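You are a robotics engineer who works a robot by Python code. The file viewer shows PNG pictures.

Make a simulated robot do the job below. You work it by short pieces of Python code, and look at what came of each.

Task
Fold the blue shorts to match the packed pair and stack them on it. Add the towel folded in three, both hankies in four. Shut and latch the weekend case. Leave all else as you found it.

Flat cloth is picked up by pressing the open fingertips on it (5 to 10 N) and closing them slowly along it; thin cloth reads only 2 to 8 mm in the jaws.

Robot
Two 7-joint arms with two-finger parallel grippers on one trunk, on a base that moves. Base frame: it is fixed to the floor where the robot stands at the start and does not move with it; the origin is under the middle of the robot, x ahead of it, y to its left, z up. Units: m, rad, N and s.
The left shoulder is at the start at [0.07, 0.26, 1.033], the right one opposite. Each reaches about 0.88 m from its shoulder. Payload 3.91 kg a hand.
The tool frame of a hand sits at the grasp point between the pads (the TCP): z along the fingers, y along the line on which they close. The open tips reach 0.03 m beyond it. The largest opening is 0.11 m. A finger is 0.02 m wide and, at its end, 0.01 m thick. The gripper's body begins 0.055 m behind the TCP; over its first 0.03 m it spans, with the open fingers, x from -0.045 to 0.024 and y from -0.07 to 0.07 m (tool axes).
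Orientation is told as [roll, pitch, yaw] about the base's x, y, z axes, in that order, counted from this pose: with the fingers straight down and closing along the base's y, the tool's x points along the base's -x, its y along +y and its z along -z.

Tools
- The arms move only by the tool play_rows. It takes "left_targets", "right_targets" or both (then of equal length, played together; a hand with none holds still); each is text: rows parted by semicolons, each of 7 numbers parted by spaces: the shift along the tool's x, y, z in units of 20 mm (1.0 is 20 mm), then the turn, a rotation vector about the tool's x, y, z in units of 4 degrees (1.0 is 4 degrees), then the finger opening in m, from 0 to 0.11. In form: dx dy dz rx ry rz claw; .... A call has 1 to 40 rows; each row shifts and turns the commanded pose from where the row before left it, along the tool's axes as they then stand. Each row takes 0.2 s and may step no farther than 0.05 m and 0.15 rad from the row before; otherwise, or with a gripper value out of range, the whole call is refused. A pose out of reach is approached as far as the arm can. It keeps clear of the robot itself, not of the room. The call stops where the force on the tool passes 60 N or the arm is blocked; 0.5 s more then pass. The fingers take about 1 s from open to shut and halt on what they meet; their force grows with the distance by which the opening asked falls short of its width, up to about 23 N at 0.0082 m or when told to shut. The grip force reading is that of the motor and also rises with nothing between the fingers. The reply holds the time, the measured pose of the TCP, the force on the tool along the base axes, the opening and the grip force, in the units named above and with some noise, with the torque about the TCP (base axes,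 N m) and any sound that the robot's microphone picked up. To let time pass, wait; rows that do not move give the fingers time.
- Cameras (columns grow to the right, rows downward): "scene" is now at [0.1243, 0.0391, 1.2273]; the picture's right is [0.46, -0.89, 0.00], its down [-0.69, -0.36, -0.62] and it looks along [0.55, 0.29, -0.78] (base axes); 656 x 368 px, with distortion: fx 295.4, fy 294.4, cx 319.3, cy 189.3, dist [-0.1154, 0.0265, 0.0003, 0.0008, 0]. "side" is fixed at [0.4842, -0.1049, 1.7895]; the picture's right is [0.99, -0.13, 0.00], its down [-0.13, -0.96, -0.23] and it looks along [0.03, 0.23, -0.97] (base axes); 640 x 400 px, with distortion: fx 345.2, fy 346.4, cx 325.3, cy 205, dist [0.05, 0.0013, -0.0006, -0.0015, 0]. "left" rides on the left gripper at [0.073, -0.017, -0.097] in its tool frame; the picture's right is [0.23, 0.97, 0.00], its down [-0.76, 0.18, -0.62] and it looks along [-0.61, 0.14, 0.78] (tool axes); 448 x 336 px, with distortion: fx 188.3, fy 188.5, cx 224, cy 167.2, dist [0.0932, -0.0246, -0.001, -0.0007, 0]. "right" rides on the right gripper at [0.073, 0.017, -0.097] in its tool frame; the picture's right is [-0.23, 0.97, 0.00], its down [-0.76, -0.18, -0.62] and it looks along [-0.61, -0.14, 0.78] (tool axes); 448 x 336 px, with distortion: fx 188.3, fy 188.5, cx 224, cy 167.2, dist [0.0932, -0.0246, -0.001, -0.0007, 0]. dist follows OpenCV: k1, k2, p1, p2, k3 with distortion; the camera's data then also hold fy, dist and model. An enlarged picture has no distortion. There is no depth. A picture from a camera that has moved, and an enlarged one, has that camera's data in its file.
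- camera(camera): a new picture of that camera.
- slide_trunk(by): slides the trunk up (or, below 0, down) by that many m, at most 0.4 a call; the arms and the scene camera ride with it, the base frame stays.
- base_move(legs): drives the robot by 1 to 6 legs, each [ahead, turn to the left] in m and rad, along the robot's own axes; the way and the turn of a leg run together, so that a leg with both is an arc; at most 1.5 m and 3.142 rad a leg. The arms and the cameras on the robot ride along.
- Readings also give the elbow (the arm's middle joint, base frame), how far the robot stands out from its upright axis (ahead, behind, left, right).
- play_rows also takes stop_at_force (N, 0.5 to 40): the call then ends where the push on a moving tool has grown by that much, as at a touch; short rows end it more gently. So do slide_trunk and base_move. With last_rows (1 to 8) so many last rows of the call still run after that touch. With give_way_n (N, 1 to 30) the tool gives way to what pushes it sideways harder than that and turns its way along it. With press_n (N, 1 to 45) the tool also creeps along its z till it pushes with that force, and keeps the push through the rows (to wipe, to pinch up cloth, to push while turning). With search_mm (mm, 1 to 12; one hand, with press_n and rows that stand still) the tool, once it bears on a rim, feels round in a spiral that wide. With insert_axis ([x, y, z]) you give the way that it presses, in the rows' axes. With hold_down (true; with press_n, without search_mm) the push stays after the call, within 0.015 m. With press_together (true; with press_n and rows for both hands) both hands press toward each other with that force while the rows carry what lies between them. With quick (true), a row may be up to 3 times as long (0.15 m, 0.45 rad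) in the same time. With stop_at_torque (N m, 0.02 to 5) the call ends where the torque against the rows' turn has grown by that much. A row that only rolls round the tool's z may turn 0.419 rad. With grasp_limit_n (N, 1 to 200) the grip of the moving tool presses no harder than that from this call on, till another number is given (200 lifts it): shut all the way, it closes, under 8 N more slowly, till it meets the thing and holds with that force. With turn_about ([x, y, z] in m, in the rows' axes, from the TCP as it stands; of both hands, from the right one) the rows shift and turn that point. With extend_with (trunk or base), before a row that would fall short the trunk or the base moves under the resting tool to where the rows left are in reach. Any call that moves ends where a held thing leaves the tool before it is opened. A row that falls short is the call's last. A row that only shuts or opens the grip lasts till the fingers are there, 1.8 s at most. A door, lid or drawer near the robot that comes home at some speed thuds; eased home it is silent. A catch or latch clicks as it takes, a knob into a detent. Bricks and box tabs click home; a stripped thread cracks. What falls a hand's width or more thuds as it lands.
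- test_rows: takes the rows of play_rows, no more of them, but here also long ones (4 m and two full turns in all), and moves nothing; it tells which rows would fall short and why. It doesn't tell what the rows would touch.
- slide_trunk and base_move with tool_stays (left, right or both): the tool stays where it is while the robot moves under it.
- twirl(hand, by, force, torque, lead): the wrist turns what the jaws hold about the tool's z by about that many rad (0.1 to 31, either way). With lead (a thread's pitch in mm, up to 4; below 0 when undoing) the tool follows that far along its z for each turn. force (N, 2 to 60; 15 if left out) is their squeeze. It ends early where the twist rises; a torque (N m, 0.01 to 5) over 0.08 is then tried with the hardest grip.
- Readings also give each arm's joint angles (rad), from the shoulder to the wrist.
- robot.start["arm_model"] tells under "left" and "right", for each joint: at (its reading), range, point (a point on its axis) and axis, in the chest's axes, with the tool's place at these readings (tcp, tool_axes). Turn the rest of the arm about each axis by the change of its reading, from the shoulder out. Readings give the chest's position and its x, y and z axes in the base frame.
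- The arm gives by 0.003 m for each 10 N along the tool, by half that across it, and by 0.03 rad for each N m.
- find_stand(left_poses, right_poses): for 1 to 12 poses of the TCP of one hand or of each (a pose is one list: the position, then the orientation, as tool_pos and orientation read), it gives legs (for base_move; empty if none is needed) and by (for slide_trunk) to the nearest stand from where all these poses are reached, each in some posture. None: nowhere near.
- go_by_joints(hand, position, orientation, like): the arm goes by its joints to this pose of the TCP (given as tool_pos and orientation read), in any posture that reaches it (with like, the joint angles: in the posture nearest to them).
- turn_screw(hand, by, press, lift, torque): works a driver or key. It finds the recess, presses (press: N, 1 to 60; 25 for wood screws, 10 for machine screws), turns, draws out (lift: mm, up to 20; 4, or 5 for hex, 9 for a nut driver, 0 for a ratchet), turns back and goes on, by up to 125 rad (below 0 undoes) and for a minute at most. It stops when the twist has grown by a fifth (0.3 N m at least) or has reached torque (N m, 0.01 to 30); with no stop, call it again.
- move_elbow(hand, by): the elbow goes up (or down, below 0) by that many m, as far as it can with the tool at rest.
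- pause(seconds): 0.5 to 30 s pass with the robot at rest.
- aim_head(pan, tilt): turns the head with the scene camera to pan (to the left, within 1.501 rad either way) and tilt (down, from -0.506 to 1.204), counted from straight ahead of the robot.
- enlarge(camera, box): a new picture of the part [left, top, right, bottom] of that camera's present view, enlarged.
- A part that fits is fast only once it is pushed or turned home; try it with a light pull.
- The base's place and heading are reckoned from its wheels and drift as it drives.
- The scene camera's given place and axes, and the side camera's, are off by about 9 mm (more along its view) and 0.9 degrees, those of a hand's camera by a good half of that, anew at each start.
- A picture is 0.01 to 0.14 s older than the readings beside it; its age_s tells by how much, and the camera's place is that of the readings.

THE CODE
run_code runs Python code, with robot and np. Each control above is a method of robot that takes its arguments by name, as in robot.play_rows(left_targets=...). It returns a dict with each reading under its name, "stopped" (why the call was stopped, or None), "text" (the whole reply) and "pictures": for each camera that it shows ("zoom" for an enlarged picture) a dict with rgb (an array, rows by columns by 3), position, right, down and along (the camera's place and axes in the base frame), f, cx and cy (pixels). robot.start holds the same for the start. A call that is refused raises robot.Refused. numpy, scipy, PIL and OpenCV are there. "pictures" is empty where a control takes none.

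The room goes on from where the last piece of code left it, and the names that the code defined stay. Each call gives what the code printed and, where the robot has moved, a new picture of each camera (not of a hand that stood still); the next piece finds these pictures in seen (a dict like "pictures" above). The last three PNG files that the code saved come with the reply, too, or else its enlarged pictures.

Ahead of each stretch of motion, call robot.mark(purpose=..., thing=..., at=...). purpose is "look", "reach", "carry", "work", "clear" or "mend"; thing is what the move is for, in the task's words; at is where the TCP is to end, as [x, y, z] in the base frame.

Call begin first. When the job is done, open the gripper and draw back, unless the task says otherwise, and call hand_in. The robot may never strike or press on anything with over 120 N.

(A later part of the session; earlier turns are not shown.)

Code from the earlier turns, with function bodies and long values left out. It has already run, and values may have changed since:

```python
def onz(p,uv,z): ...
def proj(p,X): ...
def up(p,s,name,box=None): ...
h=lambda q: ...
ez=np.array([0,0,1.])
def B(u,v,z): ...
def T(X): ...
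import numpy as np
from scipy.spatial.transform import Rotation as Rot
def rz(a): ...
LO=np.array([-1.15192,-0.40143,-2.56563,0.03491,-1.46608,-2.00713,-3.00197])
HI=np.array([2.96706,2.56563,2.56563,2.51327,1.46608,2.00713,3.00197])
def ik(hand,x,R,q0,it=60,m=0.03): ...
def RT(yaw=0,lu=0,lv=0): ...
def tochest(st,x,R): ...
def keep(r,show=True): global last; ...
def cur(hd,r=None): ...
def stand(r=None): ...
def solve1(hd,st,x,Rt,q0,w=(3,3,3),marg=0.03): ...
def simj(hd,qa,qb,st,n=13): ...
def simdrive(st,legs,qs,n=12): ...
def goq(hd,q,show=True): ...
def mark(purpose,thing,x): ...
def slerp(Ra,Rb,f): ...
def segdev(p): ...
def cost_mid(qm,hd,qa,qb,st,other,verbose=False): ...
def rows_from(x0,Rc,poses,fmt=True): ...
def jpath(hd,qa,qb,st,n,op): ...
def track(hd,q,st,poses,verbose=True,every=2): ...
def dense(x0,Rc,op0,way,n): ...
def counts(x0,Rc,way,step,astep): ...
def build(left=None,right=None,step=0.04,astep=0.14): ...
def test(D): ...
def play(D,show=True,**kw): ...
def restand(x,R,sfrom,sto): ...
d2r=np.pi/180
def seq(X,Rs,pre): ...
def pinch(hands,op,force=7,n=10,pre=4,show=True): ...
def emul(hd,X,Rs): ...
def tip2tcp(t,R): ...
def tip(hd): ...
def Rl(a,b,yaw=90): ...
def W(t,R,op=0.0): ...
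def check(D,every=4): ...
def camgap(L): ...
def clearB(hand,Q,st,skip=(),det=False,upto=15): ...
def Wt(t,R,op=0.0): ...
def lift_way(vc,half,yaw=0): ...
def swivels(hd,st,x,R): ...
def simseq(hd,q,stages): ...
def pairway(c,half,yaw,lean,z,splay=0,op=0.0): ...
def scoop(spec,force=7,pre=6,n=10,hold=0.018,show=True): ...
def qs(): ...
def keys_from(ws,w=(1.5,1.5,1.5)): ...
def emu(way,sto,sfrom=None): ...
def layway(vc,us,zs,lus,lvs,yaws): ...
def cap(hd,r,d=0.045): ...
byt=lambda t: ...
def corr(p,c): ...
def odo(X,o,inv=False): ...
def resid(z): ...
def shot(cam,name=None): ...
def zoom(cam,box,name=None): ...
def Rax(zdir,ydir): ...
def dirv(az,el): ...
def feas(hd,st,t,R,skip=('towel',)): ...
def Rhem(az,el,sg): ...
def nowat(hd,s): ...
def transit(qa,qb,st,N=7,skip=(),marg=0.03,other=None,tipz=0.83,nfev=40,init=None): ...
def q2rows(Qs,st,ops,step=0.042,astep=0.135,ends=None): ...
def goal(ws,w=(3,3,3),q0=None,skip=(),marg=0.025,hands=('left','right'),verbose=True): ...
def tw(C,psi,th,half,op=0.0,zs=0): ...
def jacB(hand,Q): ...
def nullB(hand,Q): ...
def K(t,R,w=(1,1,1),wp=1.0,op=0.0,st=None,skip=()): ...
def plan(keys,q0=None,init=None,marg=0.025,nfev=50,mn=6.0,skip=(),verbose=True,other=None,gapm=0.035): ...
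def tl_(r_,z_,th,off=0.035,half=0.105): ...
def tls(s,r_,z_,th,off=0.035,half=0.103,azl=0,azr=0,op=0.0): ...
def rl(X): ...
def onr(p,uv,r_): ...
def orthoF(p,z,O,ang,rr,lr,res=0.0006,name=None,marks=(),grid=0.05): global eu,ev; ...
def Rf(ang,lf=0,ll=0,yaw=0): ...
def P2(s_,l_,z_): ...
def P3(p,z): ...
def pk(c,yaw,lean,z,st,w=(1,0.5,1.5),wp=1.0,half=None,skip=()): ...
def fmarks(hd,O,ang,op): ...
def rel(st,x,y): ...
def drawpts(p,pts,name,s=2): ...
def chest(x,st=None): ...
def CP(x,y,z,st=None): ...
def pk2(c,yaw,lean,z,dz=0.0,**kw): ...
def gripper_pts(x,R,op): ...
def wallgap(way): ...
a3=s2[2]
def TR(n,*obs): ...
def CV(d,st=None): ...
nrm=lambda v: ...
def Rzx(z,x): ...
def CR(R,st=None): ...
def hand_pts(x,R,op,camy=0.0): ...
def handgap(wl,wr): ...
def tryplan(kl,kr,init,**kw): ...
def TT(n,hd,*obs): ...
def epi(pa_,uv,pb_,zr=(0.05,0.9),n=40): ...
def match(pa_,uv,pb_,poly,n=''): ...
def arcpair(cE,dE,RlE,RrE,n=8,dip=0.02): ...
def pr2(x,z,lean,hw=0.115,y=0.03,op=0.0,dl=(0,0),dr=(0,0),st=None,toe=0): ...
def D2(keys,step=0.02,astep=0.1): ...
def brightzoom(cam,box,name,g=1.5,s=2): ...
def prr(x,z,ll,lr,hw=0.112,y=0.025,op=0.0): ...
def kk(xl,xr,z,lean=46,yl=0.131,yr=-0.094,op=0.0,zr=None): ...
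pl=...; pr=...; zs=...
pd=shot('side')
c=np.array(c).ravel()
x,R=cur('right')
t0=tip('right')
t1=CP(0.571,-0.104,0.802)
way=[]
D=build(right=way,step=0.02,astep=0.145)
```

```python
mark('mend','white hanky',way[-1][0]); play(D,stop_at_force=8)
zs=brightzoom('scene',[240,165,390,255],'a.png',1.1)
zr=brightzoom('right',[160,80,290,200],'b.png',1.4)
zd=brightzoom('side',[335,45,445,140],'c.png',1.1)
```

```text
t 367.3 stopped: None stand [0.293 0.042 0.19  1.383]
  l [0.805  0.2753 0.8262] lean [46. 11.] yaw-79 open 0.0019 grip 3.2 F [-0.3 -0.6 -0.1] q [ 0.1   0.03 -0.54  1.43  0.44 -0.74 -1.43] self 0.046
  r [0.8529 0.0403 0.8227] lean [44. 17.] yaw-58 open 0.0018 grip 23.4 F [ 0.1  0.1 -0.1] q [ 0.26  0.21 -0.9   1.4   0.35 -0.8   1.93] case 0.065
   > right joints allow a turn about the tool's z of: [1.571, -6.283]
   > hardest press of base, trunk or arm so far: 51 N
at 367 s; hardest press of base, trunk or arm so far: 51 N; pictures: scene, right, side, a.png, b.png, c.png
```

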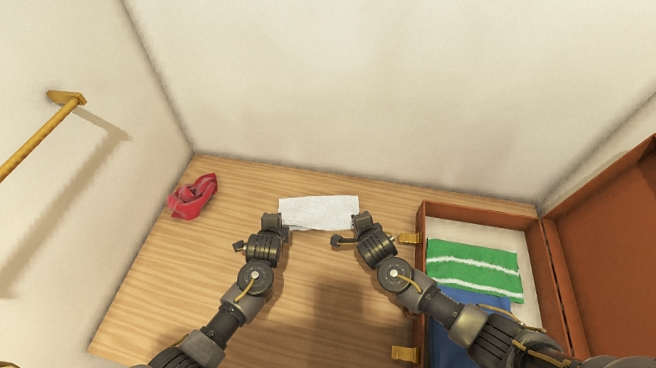

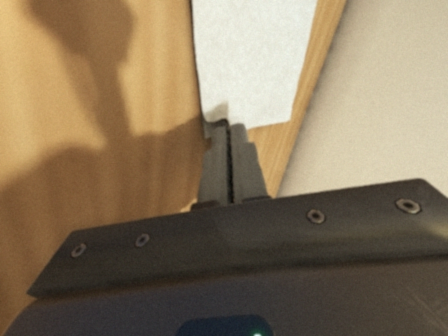

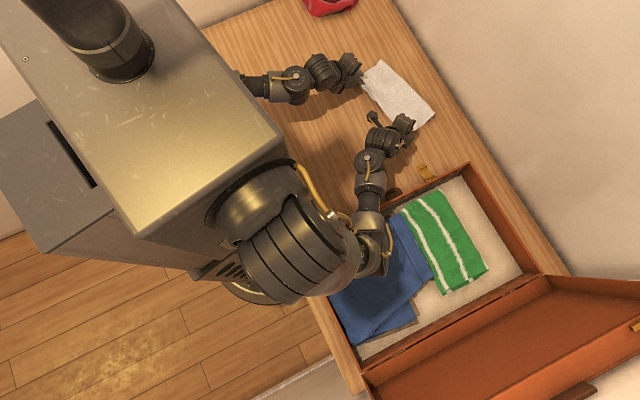

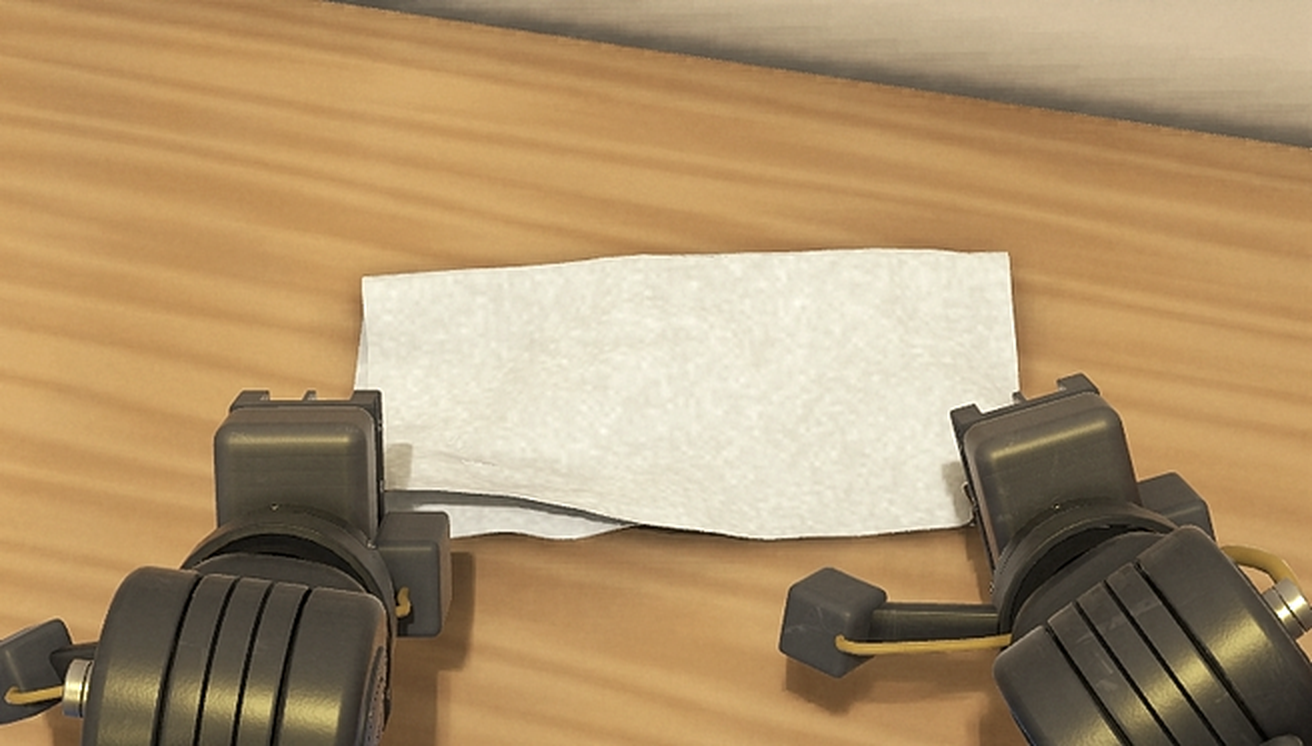

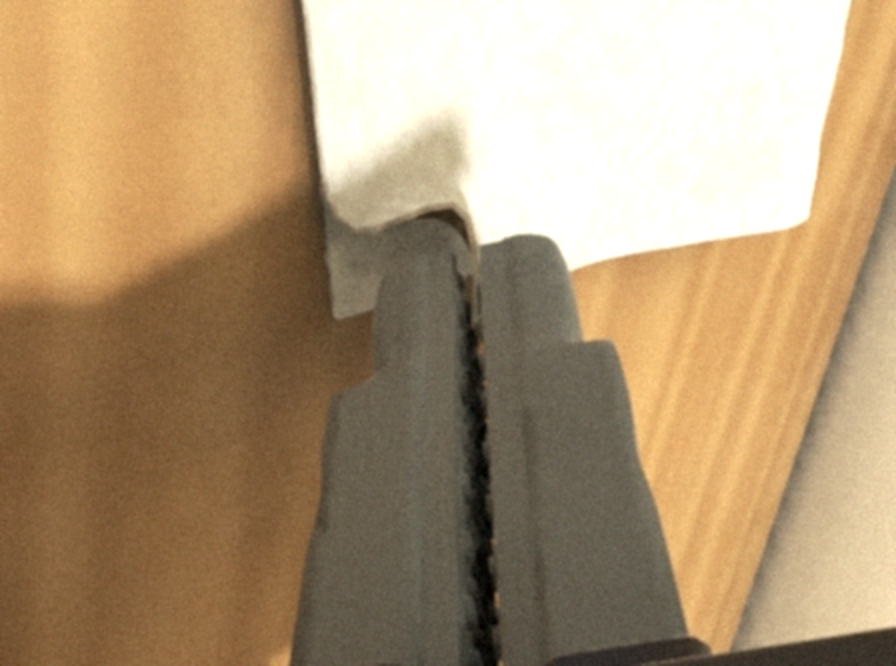

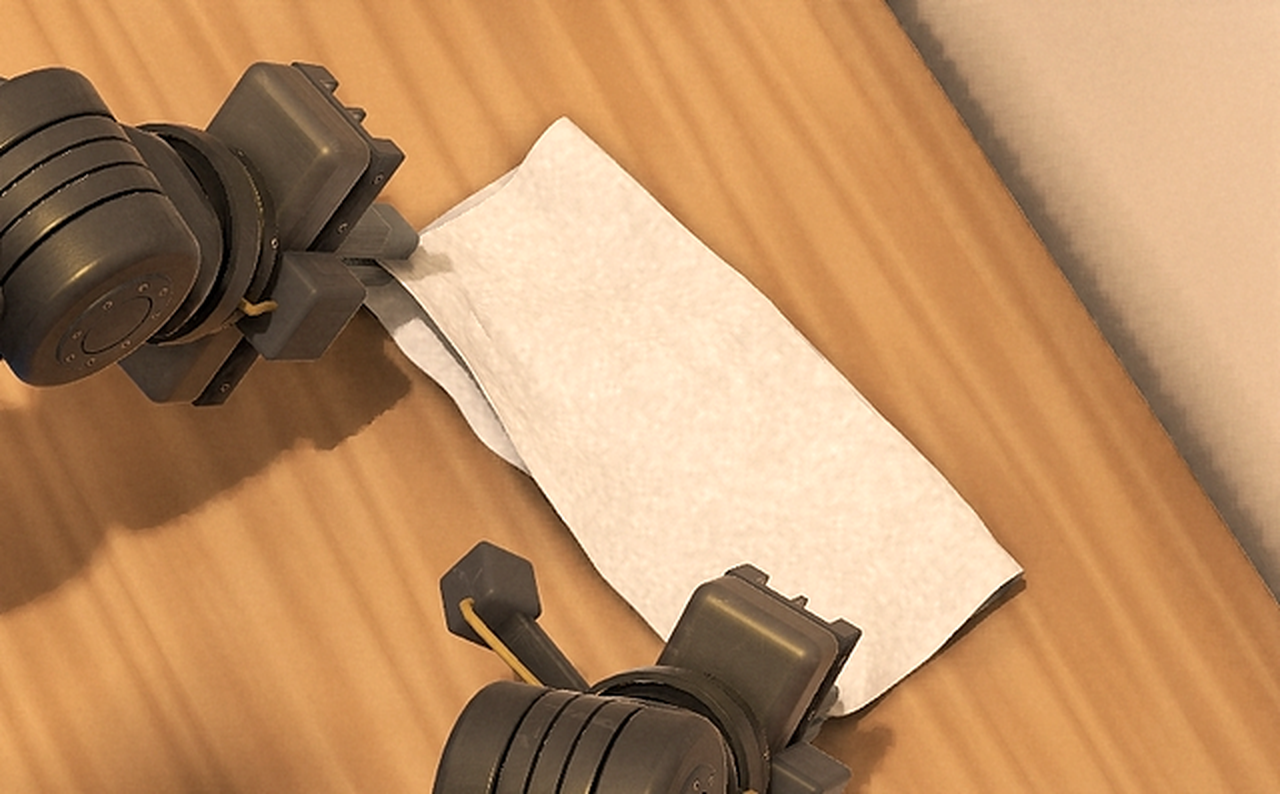

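```python
sc=CP(0.613,0.011,0.785); print(sc)
def Rp(lean,yawc=1.0,ll=0): return rz(a3+yawc*d2r)@RT(0,lean*d2r,ll*d2r)
ks=[K(sc+[0,0,0.03],Rp(12),op=0.045),K(sc,Rp(12),op=0.045),K(sc+[-0.02,-0.02,0.15],Rp(12)),
    K([0.87,0.0,1.02],Rl(15,0,45)),K([0.86,-0.225,1.0],Rl(25,0,90)),K([0.84,-0.225,0.94],Rl(35,0,90)),K([0.79,-0.225,0.88],Rl(42,0,90)),K([0.74,-0.225,0.84],Rl(45,0,90))]
I=plan({'right':ks},mn=10)
print(type(I), I.keys() if isinstance(I,dict) else len(I))
```

```text
[0.8928 0.1685 0.785 ]
cost 0.761
r 0 [0.893 0.168 0.815] az  20 el -71 dev [-3. -6.  4.] q [ 0.74 -0.1  -0.89  0.79 -0.59 -1.02  1.45] table 0.121 self0.072 cam0.100 gap0.031
r 1 [0.893 0.168 0.785] az  26 el -71 dev [-5. -7.  4.] q [ 0.74 -0.12 -0.93  0.66 -0.5  -0.88  1.38] table 0.089 self0.070 cam0.102 gap0.033
r 2 [0.873 0.149 0.935] az  13 el -59 dev [ -1. -19.   2.] q [ 0.62  0.03 -0.8   1.46 -0.78 -1.44  1.59] wallB 0.189 self0.075 cam0.089 gap0.058
r 3 [ 0.87 -0.    1.02] az  16 el -40 dev [ 14. -32.   1.] q [ 0.63  0.51 -0.89  2.07 -1.01 -1.38  1.41] lid 0.127 self0.157 cam0.085 gap0.198
r 4 [ 0.86  -0.225  1.   ] az -15 el -36 dev [28. 11.  3.] q [ 0.39  0.78 -0.65  2.16 -1.32 -1.57  0.8 ] lid 0.023 self0.197 cam0.038 gap0.364
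r 5 [ 0.84  -0.225  0.94 ] az -15 el -48 dev [ 6. 10.  3.] q [ 0.37  0.77 -0.66  2.06 -1.32 -1.41  0.79] lid 0.024 self0.195 cam0.050 gap0.361
r 6 [ 0.79  -0.225  0.88 ] az -19 el -48 dev [-1. 12. -2.] q [ 0.8   0.85 -1.62  2.02 -0.93 -1.45  1.05] lid 0.024 self0.206 cam0.065 gap0.336
r 7 [ 0.74  -0.225  0.84 ] az -20 el -57 dev [-14.  10.  -4.] q [ 0.73  0.85 -1.61  2.   -0.96 -1.33  1.04] case 0.019 self0.202 cam0.071 gap0.338
<class 'dict'> dict_keys(['right', 'gap', 'cost', 'way'])
at 367 s; hardest press of base, trunk or arm so far: 51 N; pictures: none, as the robot has not moved
```

```python
rng=np.random.default_rng(1)
def postures(hd,t,R,st=None,n=60,skip=('table','case'),top=6,q0=None):
    st=stand() if st is None else st
    x=tip2tcp(np.array(t,float),R); out=[]
    lo=LO[hd] if isinstance(LO,dict) else LO; hi=HI[hd] if isinstance(HI,dict) else HI
    for i in range(n):
        q=np.array([rng.uniform(-0.5,1.4),rng.uniform(0,1.0),rng.uniform(-2.2,0.3),rng.uniform(0.8,2.2),rng.uniform(-1.2,1.2),rng.uniform(-1.9,0),rng.uniform(-2.5,2.5)])
        q,e=ik(hd,*tochest(st,x,R),q,m=0.05)
        if e>0.002: continue
        if any(np.abs(q-o[1]).max()<0.2 for o in out): continue
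        d=clearB(hd,q[None],st,det=True,skip=skip); ks=sorted(d,key=lambda k:d[k][0])[:3]
        out.append((d[ks[0]][0],q,['%s %.3f'%(k,d[k][0]) for k in ks]))
    out.sort(key=lambda o:-o[0])
    for o in out[:top]: print('  ',o[1].round(2),*o[2])
    return out
for nm,t,R in [('u-drag end',[0.74,-0.225,0.84],Rl(45,0,90)),('u-drag start',[0.85,-0.225,0.94],Rl(40,0,90)),('u-drag end yaw-90',[0.74,-0.235,0.84],Rl(45,0,-90)),('u-drag start yaw-90',[0.85,-0.235,0.94],Rl(40,0,-90)),
               ('v-drag end',[0.78,-0.27,0.84],Rl(10,42,0)),('v-drag start',[0.78,-0.17,0.94],Rl(10,35,0))]:
    print(nm,R[:,2].round(2)); postures('right',t,R,n=40,top=3)
```

```text
u-drag end [ 0.71  0.   -0.71]
   [-0.46  0.32 -0.15  2.01  0.24 -0.78 -1.25] cam 0.090 self 0.113 lid 0.136
   [-0.42  0.49 -0.36  2.    0.4  -0.8  -1.14] lid 0.085 cam 0.087 self 0.144
   [-0.46  0.05  0.14  2.01 -0.02 -0.77 -1.42] self 0.060 cam 0.095 lid 0.152
u-drag start [ 0.64  0.   -0.77]
   [ 1.45  0.93 -2.37  2.08 -0.25 -1.06  0.8 ] lid 0.058 cam 0.076 wallR 0.091
   [-0.05  0.14  0.32  2.07 -0.74 -1.28 -0.86] cam 0.051 self 0.084 lid 0.152
   [-0.05  0.39  0.1   2.06 -0.81 -1.24 -0.46] cam 0.046 lid 0.104 self 0.134
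u-drag end yaw-90 [ 0.71  0.   -0.71]
   [-0.47  0.38 -0.17  2.    0.24 -0.78  1.95] lid 0.118 cam 0.118 self 0.125
   [-0.48  0.19  0.03  2.01  0.06 -0.77  1.84] self 0.088 cam 0.116 lid 0.166
   [-0.41  0.57 -0.41  2.    0.43 -0.8   2.08] lid 0.059 cam 0.120 wallR 0.122
u-drag start yaw-90 [ 0.64  0.   -0.77]
   [-0.03  0.09  0.41  2.06 -0.83 -1.28  2.27] self 0.076 cam 0.115 lid 0.159
   [ 1.53  0.9  -2.52  2.08 -0.15 -1.04 -2.34] lid 0.067 wallR 0.097 cam 0.113
   [-0.   -0.06  0.52  2.06 -0.71 -1.31  1.98] self 0.046 cam 0.107 lid 0.178
v-drag end [ 0.16  0.67 -0.73]
   [ 0.06  0.74  0.03  1.28 -1.33 -0.06  1.38] lid -0.029 wallR 0.054 cam 0.110
   [ 0.11  0.96 -0.41  1.38 -0.98  0.19  1.58] lid -0.040 wallR 0.043 cam 0.113
   [ 1.04  1.13 -2.16  1.48  0.06  0.4   2.18] lid -0.042 wallR 0.033 cam 0.102
v-drag start [ 0.16  0.57 -0.8 ]
   [ 1.45  1.12 -2.28  1.96 -0.22 -0.06  2.37] lid 0.023 wallR 0.040 cam 0.117
   [ 1.27  1.17 -2.01  1.96 -0.35 -0.07  2.33] lid 0.006 wallR 0.030 cam 0.117
   [ 0.16  0.77 -0.1   1.88 -1.42 -0.3   2.05] lid 0.005 wallR 0.088 cam 0.116
at 367 s; hardest press of base, trunk or arm so far: 51 N; pictures: none, as the robot has not moved
```

```python
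tl,Rl0=tip('left'),cur('left')[1]; tr,Rr0=tip('right'),cur('right')[1]
bk=-CV([1,0,0])
D=build(left=[W(tl+bk*0.035+ez*0.008,Rl0,0.016)],right=[W(tr+CV([-1,-0.35,0])*0.035+ez*0.008,Rr0,0.016)],step=0.012)
for k in D: D[k]=[(*cur(k),0.014)]*1+[(a,b,0.016) for a,b,c in D[k]]
mark('clear','white hanky',D['right'][-1][0]); play(D,show=False,grasp_limit_n=200)
Rh=Rp(18)
wl=[W(CP(0.49,0.19,0.86),Rf(a3,48,0,-75),0.03),W(CP(0.45,0.26,0.93),Rf(a3,50,0,-55),0.04)]
wr=[W(CP(0.555,-0.09,0.865),slerp(Rr0,Rh,[0.5])[0],0.03),W(CP(0.60,0.005,0.86),Rh,0.045)]
D=build(left=wl,right=wr,step=0.025,astep=0.13)
ok=check(D,4)
zs=brightzoom('scene',[240,165,390,255],'a.png',1.1)
```

```text
12 every row is in reach
l 0 [0.762 0.277 0.841] e0.000 [-0.01  0.07 -0.56  1.61  0.51 -0.78 -1.46] elb [0.33 0.32 1.  ] self 0.055 cam 0.096
l 4 [0.726 0.309 0.872] e0.000 [-0.12  0.12 -0.48  1.82  0.49 -0.83 -1.35] elb [0.29 0.34 1.  ] self 0.067 cam 0.091
l 8 [0.69  0.347 0.915] e0.000 [-0.23  0.17 -0.36  2.03  0.39 -0.92 -1.13] elb [0.25 0.35 1.01] self 0.080 cam 0.081
l 11 [0.664 0.378 0.949] e0.000 [-0.3   0.25 -0.26  2.18  0.27 -0.98 -0.86] elb [0.22 0.38 1.02] cam 0.070 self 0.097
r 0 [0.826 0.027 0.84 ] e0.000 [ 0.23  0.29 -0.94  1.56  0.32 -0.91  1.87] elb [ 0.53 -0.27  1.03] case 0.073 self 0.097
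r 4 [0.838 0.047 0.88 ] e0.000 [ 0.33  0.27 -0.77  1.63 -0.25 -1.15  1.79] elb [ 0.56 -0.25  1.04] self 0.095 case 0.101
r 8 [0.857 0.105 0.89 ] e0.000 [ 0.49  0.07 -0.67  1.38 -0.64 -1.29  1.6 ] elb [ 0.61 -0.17  1.06] self 0.068 cam 0.096
r 11 [0.873 0.158 0.889] e0.000 [ 0.69 -0.09 -0.75  1.02 -0.73 -1.28  1.42] elb [ 0.65 -0.1   1.11] self 0.069 cam 0.089
gap 0.114
at 369 s; hardest press of base, trunk or arm so far: 51 N; pictures: scene, right, left, side, a.png
```

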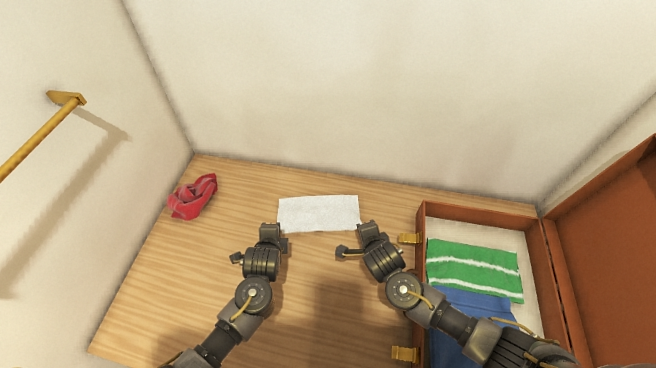

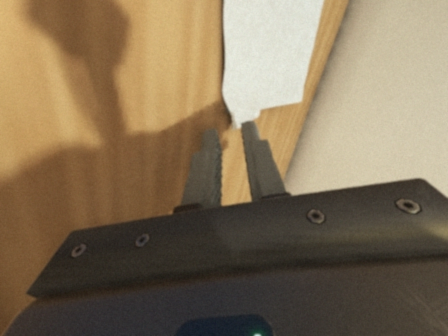

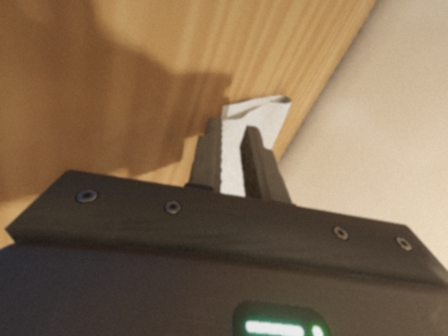

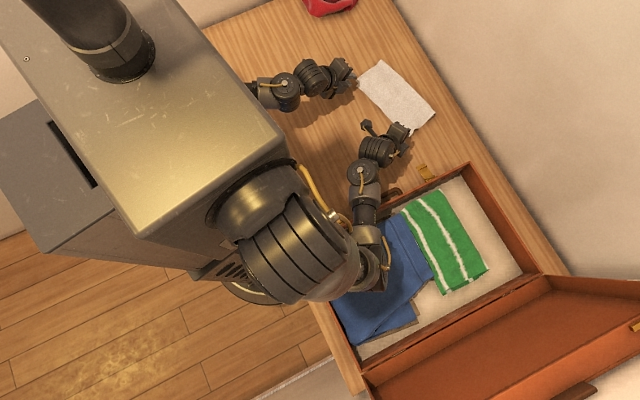

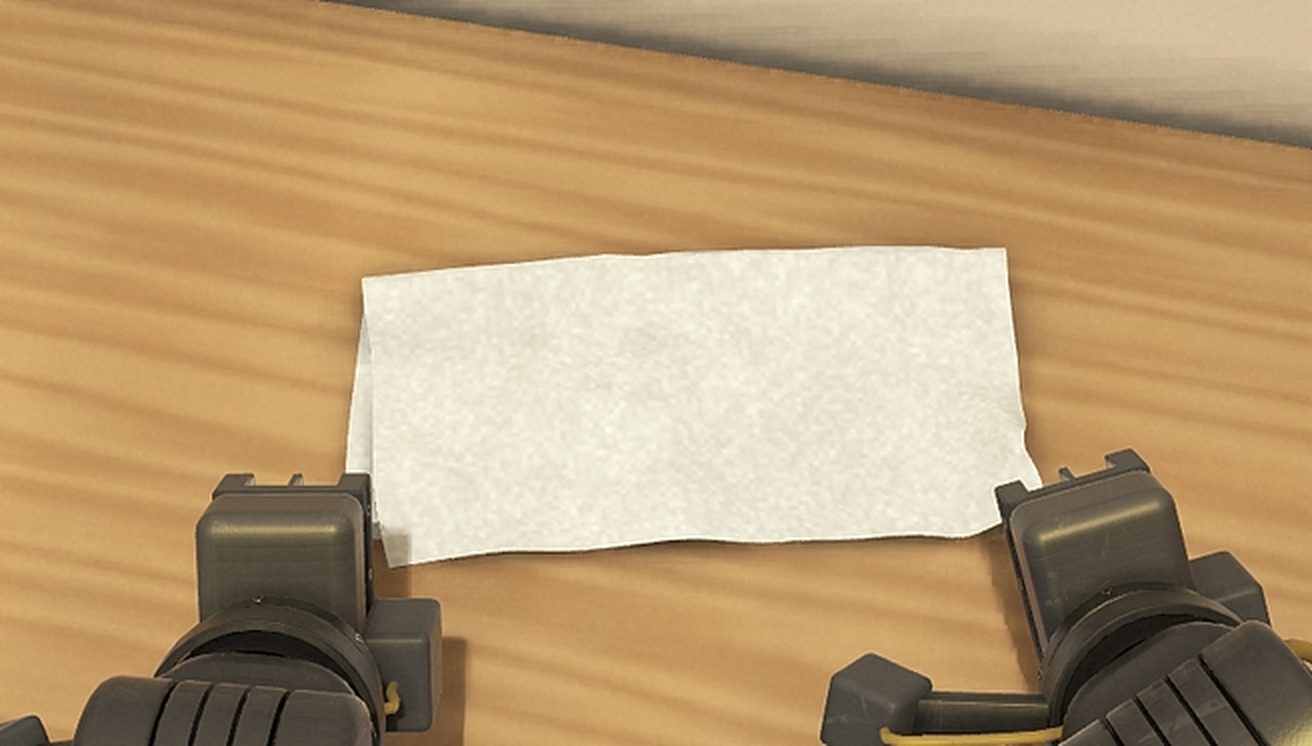

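```python
for u in [(362,278),(1005,249),(390,567),(968,538),(1040,485),(346,472),(700,541),(690,252)]: print(u,chest(T(onz(zs,h(u),0.787))).round(3))
mark('reach','white hanky',D['right'][-1][0]); play(D)
pr=shot('right'); up(pr,2,'a.png')
zd=brightzoom('side',[335,45,455,145],'b.png',1.1)
```

```text
(362, 278) [0.668 0.139 0.787]
(1005, 249) [ 0.681 -0.117  0.787]
(390, 567) [0.54  0.119 0.787]
(968, 538) [ 0.552 -0.093  0.787]
(1040, 485) [ 0.574 -0.122  0.787]
(346, 472) [0.58  0.138 0.787]
(700, 541) [0.551 0.005 0.787]
(690, 252) [0.68  0.009 0.787]
t 372.4 stopped: None stand [0.293 0.042 0.19  1.382]
  l [0.6629 0.3772 0.9487] lean [49. 13.] yaw-32 open 0.0403 grip 0.1 F [-0.1 -0.4 -0.3] q [-0.3   0.24 -0.27  2.18  0.29 -0.98 -0.88] cam 0.071
  r [0.8726 0.1582 0.888 ] lean [18.  4.] yaw12 open 0.0458 grip 0.0 F [ 0.5  0.7 -0.4] q [ 0.68 -0.09 -0.74  1.02 -0.7  -1.29  1.39] self 0.067
   > left joints allow a turn about the tool's z of: [2.269, -3.491]
   > right joints allow a turn about the tool's z of: [1.92, -6.109]
   > hardest press of base, trunk or arm so far: 51 N
at 372 s; hardest press of base, trunk or arm so far: 51 N; pictures: scene, right, left, side, a.png, b.png
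```

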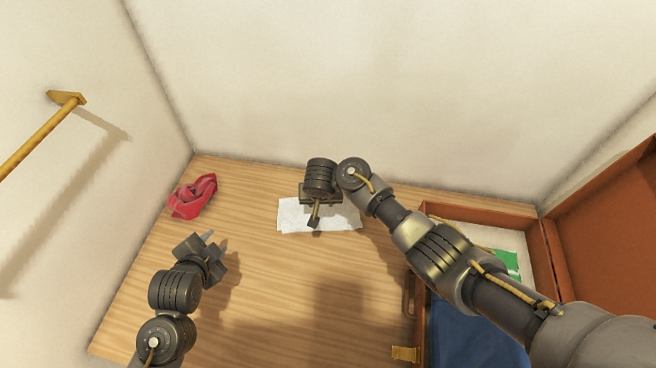

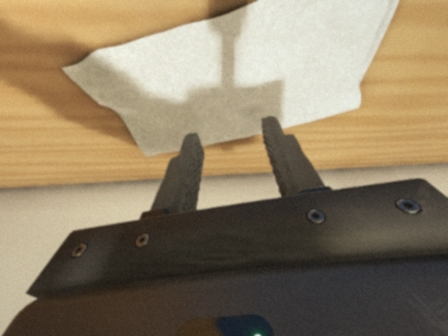

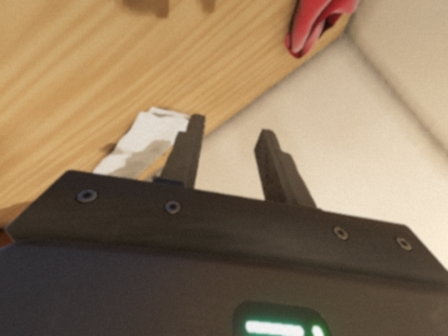

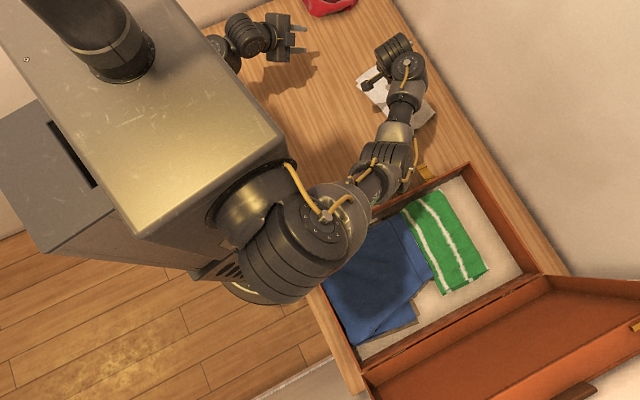

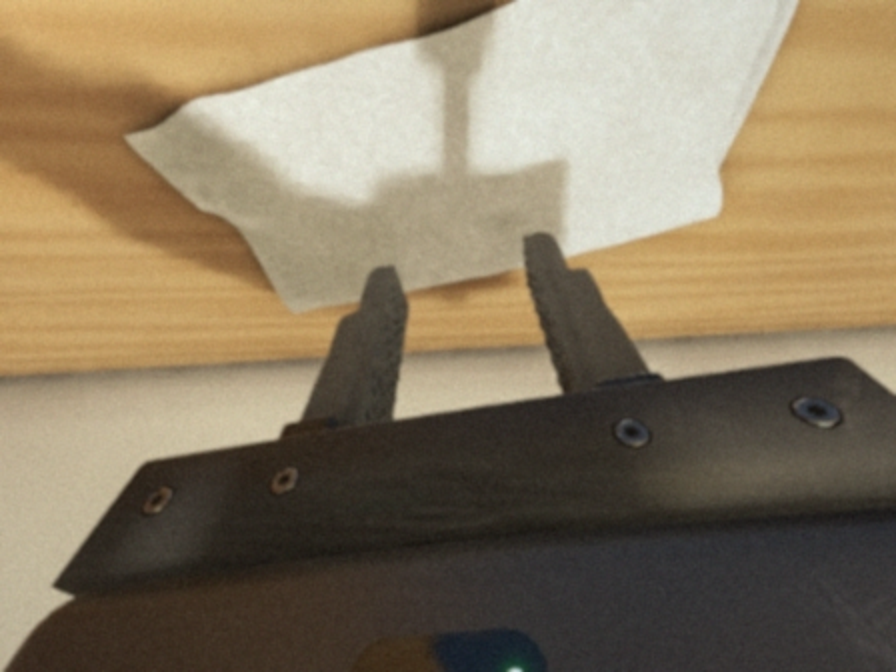

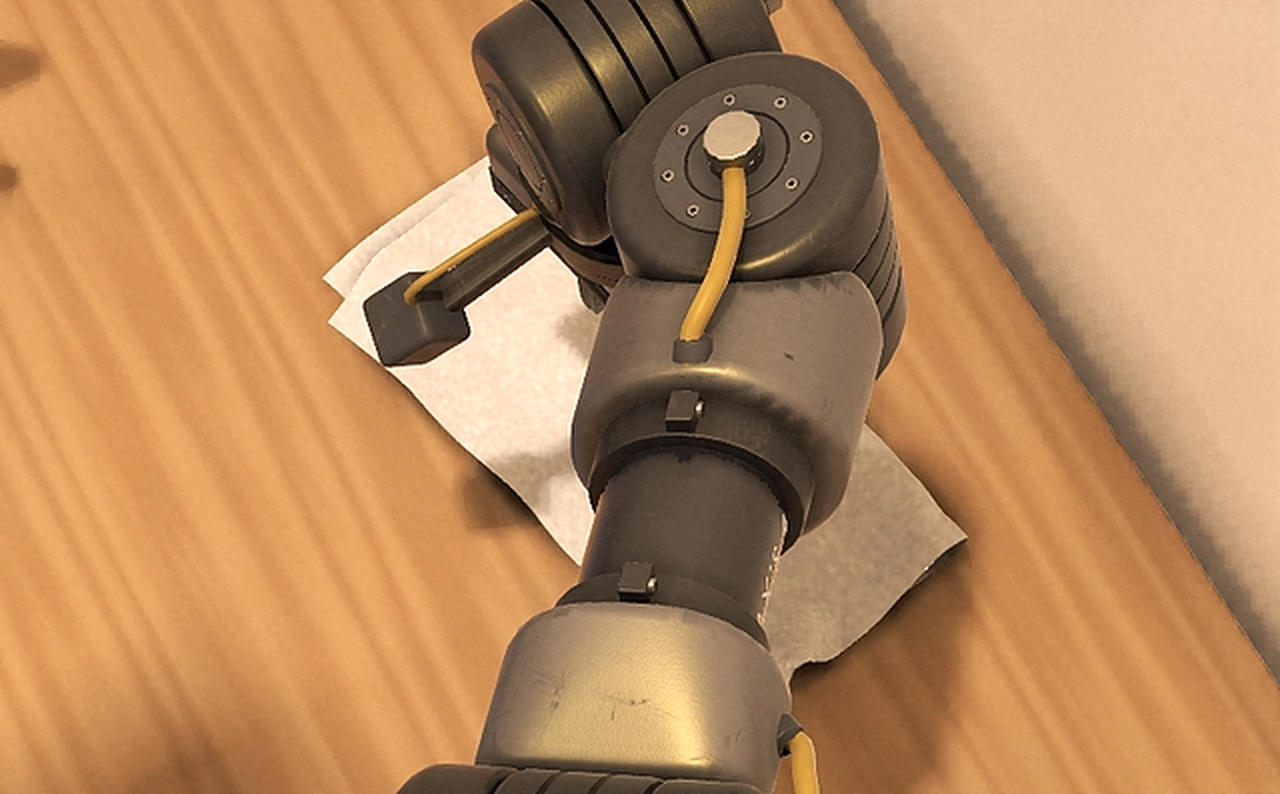

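```python
for u in [(125,137),(297,311),(718,215),(797,0),(420,38),(500,272),(215,213)]: print(u,chest(T(onz(pr,h(u),0.787))).round(3))
pc=CP(0.617,0.007,0.787)
for ln in (8,12):
    D=build(right=[W(pc+[0,0,0.012],Rp(ln,1.5),0.045),W(pc-[0,0,0.006],Rp(ln,1.5),0.045)]); check(D,10)
```

```text
(125, 137) [ 0.558 -0.127  0.787]
(297, 311) [ 0.684 -0.124  0.787]
(718, 215) [0.671 0.149 0.787]
(797, 0) [0.572 0.138 0.787]
(420, 38) [0.55  0.004 0.787]
(500, 272) [0.683 0.023 0.787]
(215, 213) [ 0.599 -0.119  0.787]
3 right hand would fall short: row 3 (row 3: the arm would meet the robot's body; short by 0.017 m and 0.0 rad; the last pose is in reach with the trunk moved by -0.15 m; with extend_with the robot looks for a place from which the rows are in reach)
r 0 [0.883 0.161 0.858] e0.000 [ 0.76 -0.15 -0.73  0.74 -0.65 -1.16  1.3 ] elb [ 0.66 -0.07  1.13] self 0.071 cam 0.089
r 2 [0.894 0.165 0.811] e0.024 [ 0.8  -0.35 -0.4   0.29  0.   -1.02  0.49] elb [ 0.65 -0.01  1.16] self 0.066 cam 0.069
gap 0.192
3 every row is in reach
r 0 [0.882 0.161 0.858] e0.000 [ 0.74 -0.13 -0.77  0.8  -0.64 -1.16  1.32] elb [ 0.66 -0.08  1.12] self 0.070 cam 0.090
r 2 [0.892 0.164 0.81 ] e0.000 [ 0.87 -0.31 -0.73  0.2  -0.36 -0.85  1.  ] elb [ 0.67 -0.01  1.17] self 0.073 cam 0.092
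gap 0.190
at 372 s; hardest press of base, trunk or arm so far: 51 N; pictures: scene, side
```

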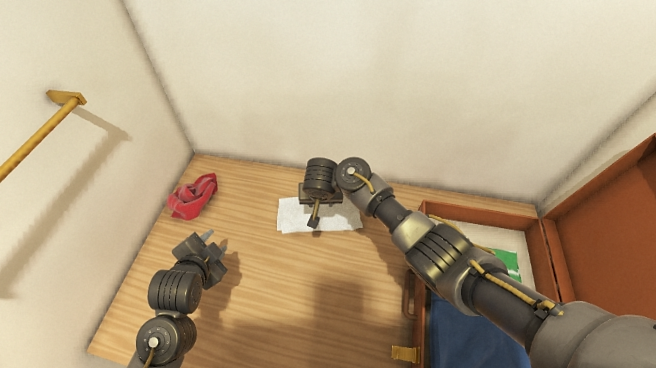

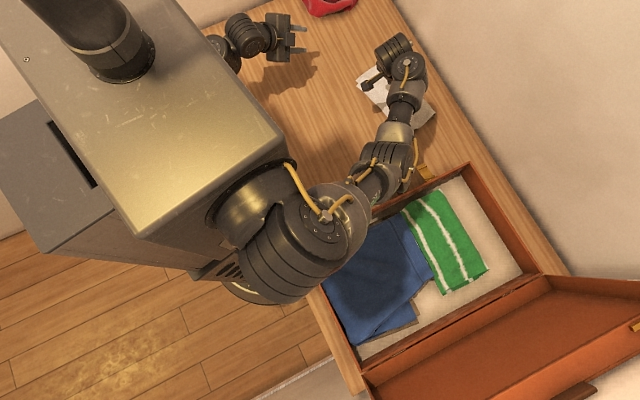

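```python
mark('reach','white hanky',tip2tcp(pc,Rp(10,1.5)))
keep(robot.slide_trunk(by=-0.05),False)
pc=CP(0.616,0.008,0.787)
D=build(right=[W(pc+[0,0,0.008],Rp(10,1.5),0.045)],step=0.015); 
if check(D,10):
    play(D,show=False)
    D=build(right=[W(pc-[0,0,0.010],Rp(10,1.5),0.045)],step=0.004); check(D,10)
    play(D,stop_at_force=3)
    print(tip('right'))
```

```text
2 every row is in reach
r 0 [0.882 0.162 0.832] e0.000 [ 0.74 -0.14 -0.69  0.85 -0.72 -1.24  1.35] elb [ 0.66 -0.08  1.07] self 0.071 cam 0.088
r 1 [0.891 0.165 0.825] e0.000 [ 0.82 -0.19 -0.65  0.64 -0.7  -1.18  1.27] elb [ 0.67 -0.06  1.1 ] self 0.077 cam 0.087
gap 0.188
5 every row is in reach
r 0 [0.891 0.164 0.821] e0.000 [ 0.81 -0.2  -0.65  0.63 -0.68 -1.17  1.26] elb [ 0.67 -0.06  1.1 ] self 0.076 cam 0.087
r 4 [0.891 0.165 0.807] e0.000 [ 0.82 -0.21 -0.68  0.56 -0.62 -1.11  1.21] elb [ 0.67 -0.05  1.1 ] self 0.076 cam 0.088
gap 0.196
t 376.0 stopped: stopped in row 5 (right hand): the force on the tool changed by as much as was asked; the commanded pose now lies on the row's line, as far along as the tool got stand [0.293 0.042 0.19  1.333]
  l [0.6634 0.377  0.8986] lean [49. 13.] yaw-32 open 0.0403 grip 0.1 F [-0.2 -0.3  0.1] q [-0.3   0.24 -0.26  2.18  0.28 -0.98 -0.88] cam 0.071
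  r [0.8915 0.1655 0.8131] lean [10.  2.] yaw12 open 0.0427 grip 0.1 F [-0.1  0.3  0.7] q [ 0.82 -0.2  -0.67  0.59 -0.64 -1.14  1.23] self 0.076
   > right joints allow a turn about the tool's z of: [1.222, -4.712]
   > hardest press of base, trunk or arm so far: 51 N
   > stopped in row 5 (right hand): the force on the tool changed by as much as was asked; the commanded pose now lies on the row's line, as far along as the tool got
[0.8966 0.1666 0.7836]
at 376 s; hardest press of base, trunk or arm so far: 51 N; pictures: scene, right, left, side
```

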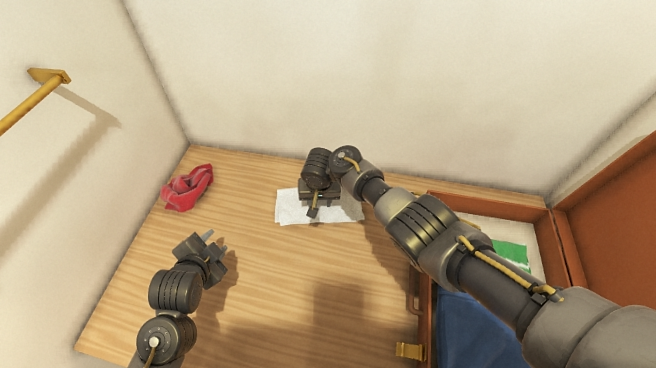

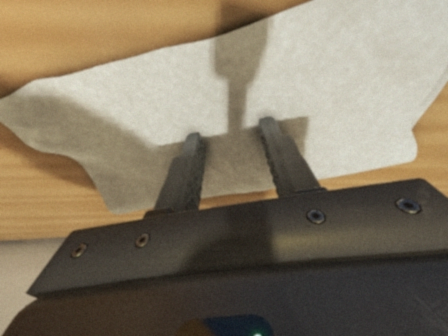

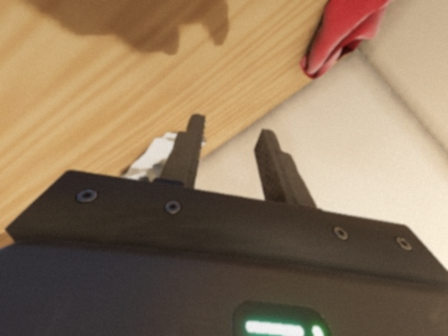

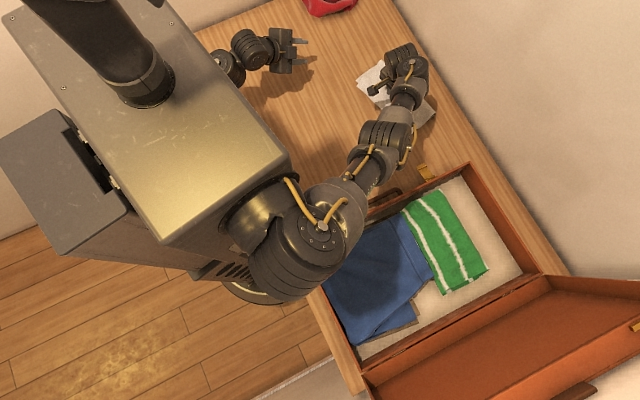

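```python
mark('work','white hanky',cur('right')[0])
pinch(['right'],0.043,force=7,n=10,pre=4)
pr=shot('right'); pl=shot('left'); up(pr,2,'a.png')
zl=brightzoom('left',[110,110,220,190],'b.png',1.2)
zs=brightzoom('scene',[260,165,380,240],'c.png',1.1)
```

```text
t 382.0 stopped: None stand [0.292 0.042 0.19  1.333]
  l [0.6628 0.3766 0.8991] lean [50. 13.] yaw-32 open 0.0403 grip 0.0 F [-0.2 -0.3  0. ] q [-0.3   0.24 -0.26  2.18  0.28 -0.98 -0.88] cam 0.071
  r [0.8923 0.1654 0.8128] lean [10.  2.] yaw13 open 0.0019 grip 23.3 F [-0.1 -0.8  7.2] q [ 0.83 -0.21 -0.67  0.57 -0.63 -1.13  1.21] self 0.077
   > right joints allow a turn about the tool's z of: [1.222, -4.538]
   > hardest press of base, trunk or arm so far: 51 N
at 382 s; hardest press of base, trunk or arm so far: 51 N; pictures: scene, right, side, a.png, b.png, c.png
```

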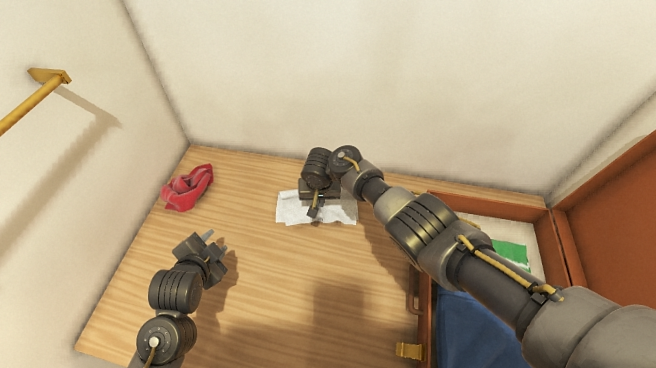

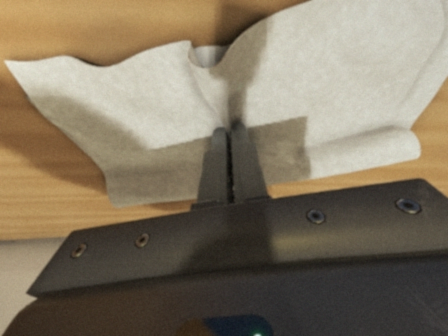

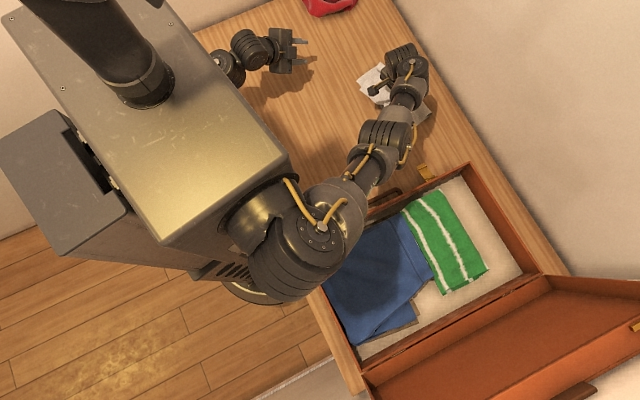

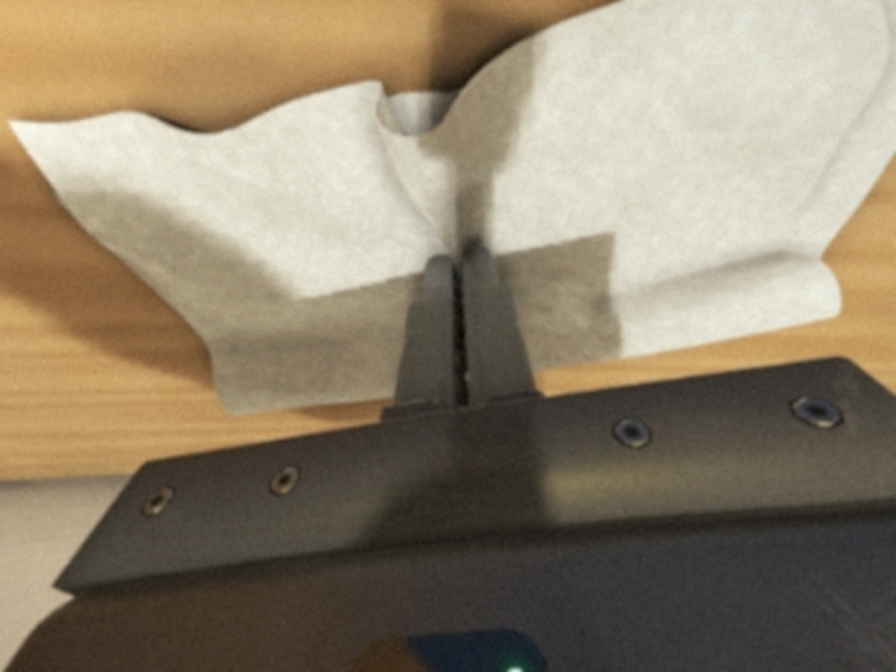

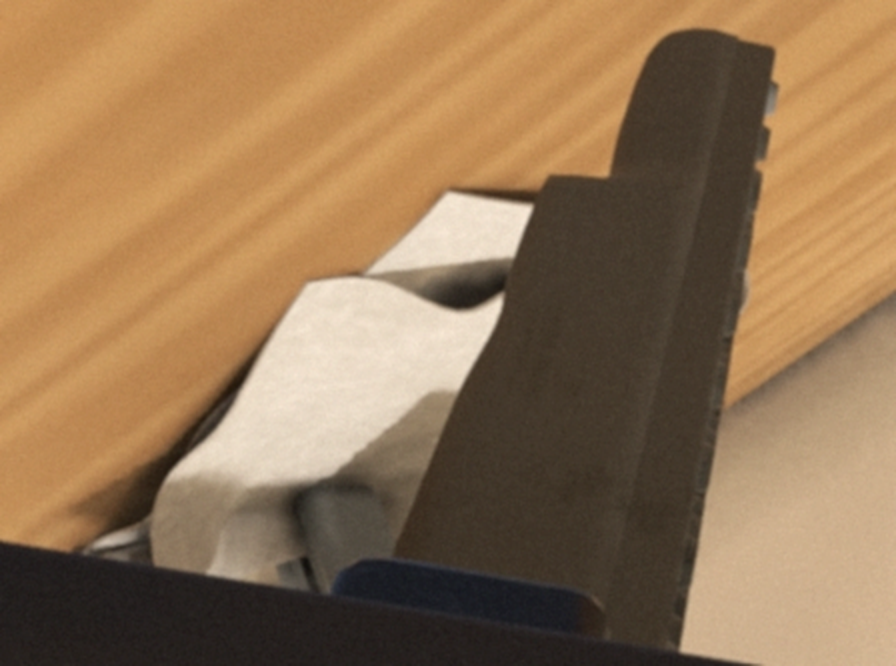

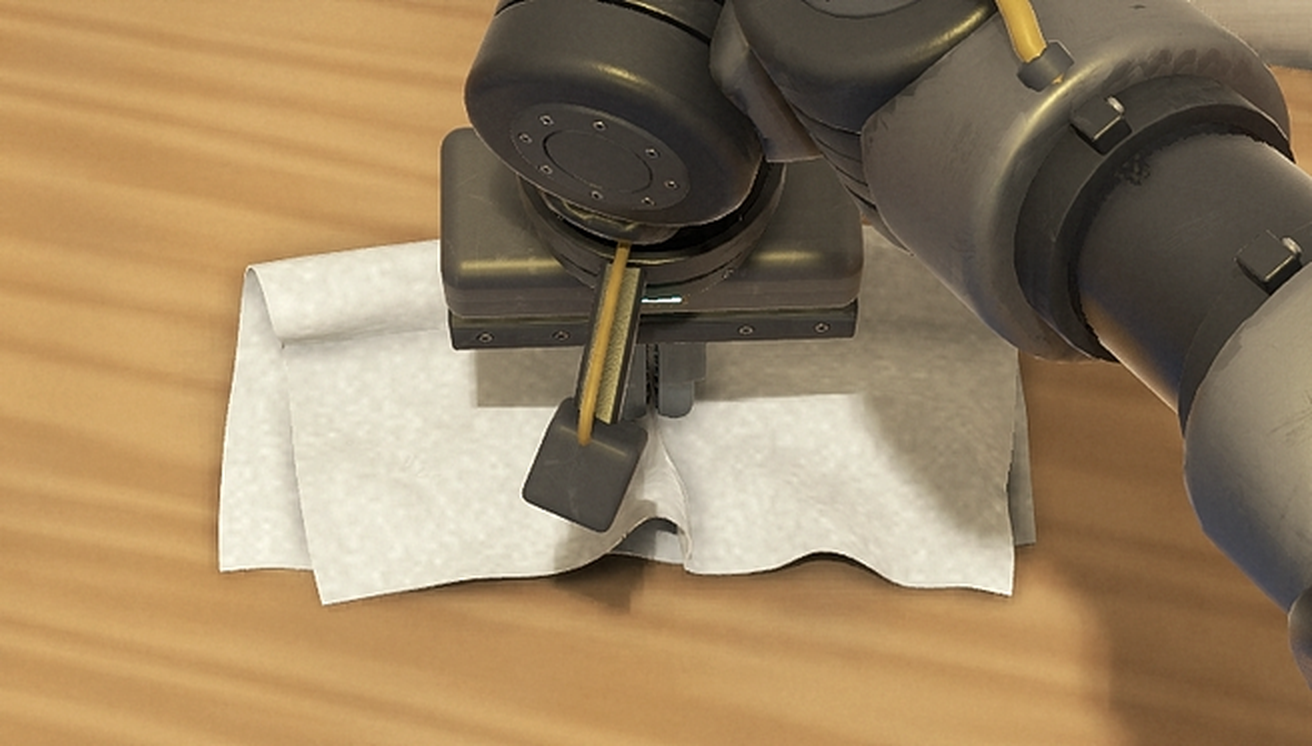

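```python
for n,u in [('topL',(323,604)),('topR',(1012,596)),('lowL',(219,571)),('lowR',(1036,544)),('foldL',(246,268)),('topL mid',(297,440)),('lowL mid',(224,440)),('topR mid',(1013,440)),('lowR mid',(1027,440))]: print(n,chest(T(onz(zs,h(u),0.785))).round(3))
print(chest(tip('right')))
zr=brightzoom('right',[170,20,290,160],'a.png',1.2)
```

```text
topL [0.542 0.102 0.785]
topR [ 0.544 -0.098  0.785]
lowL [0.553 0.133 0.785]
lowR [ 0.562 -0.106  0.785]
foldL [0.662 0.134 0.785]
topL mid [0.598 0.114 0.785]
lowL mid [0.598 0.136 0.785]
topR mid [ 0.597 -0.102  0.785]
lowR mid [ 0.597 -0.106  0.785]
[0.6179 0.0087 0.7833]
at 382 s; hardest press of base, trunk or arm so far: 51 N; pictures: a.png
```

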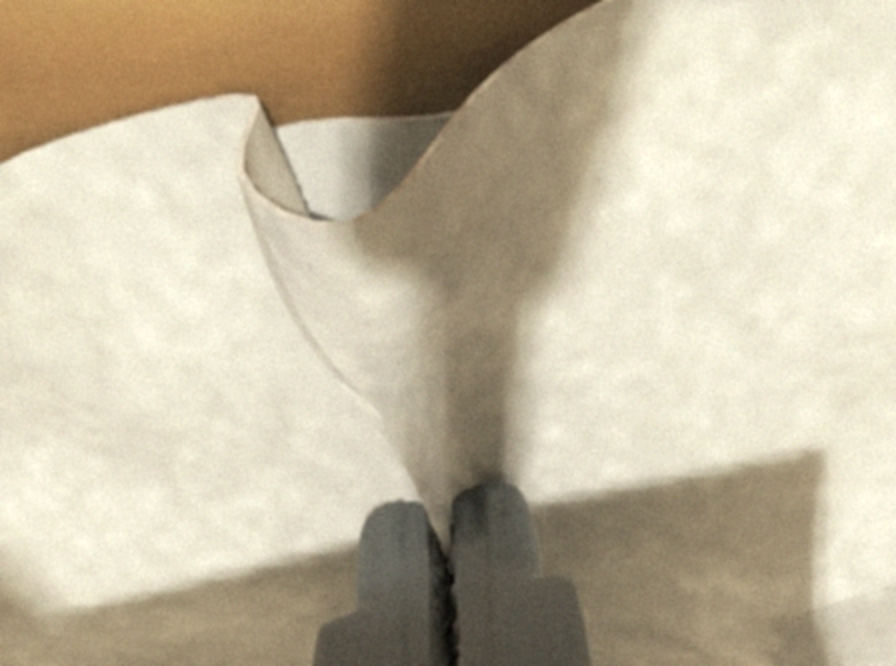

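```python
x,R=cur('right'); yv=R[:,1]
P=[]
for i in range(10):
    f=(i+1)/10; P.append((x+yv*0.014*f,R,0.002+0.041*f))
P+=[P[-1]]
mark('mend','white hanky',P[-1][0])
play({'right':P},press_n=5)
pr=shot('right'); up(pr,2,'a.png')
zs=brightzoom('scene',[260,165,380,240],'c.png',1.1)
```

```text
t 384.6 stopped: None stand [0.292 0.042 0.19  1.333]
  l [0.663  0.3766 0.8991] lean [50. 13.] yaw-32 open 0.0403 grip 0.2 F [-0.1 -0.4  0. ] q [-0.3   0.24 -0.26  2.18  0.28 -0.98 -0.88] cam 0.071
  r [0.8887 0.1785 0.8129] lean [10.  2.] yaw13 open 0.0422 grip 0.2 F [ 0.6 -0.8  5.6] q [ 0.84 -0.24 -0.68  0.52 -0.59 -1.11  1.19] self 0.075
   > right joints allow a turn about the tool's z of: [0.873, -4.363]
   > hardest press of base, trunk or arm so far: 51 N
at 385 s; hardest press of base, trunk or arm so far: 51 N; pictures: scene, right, side, a.png, c.png
```

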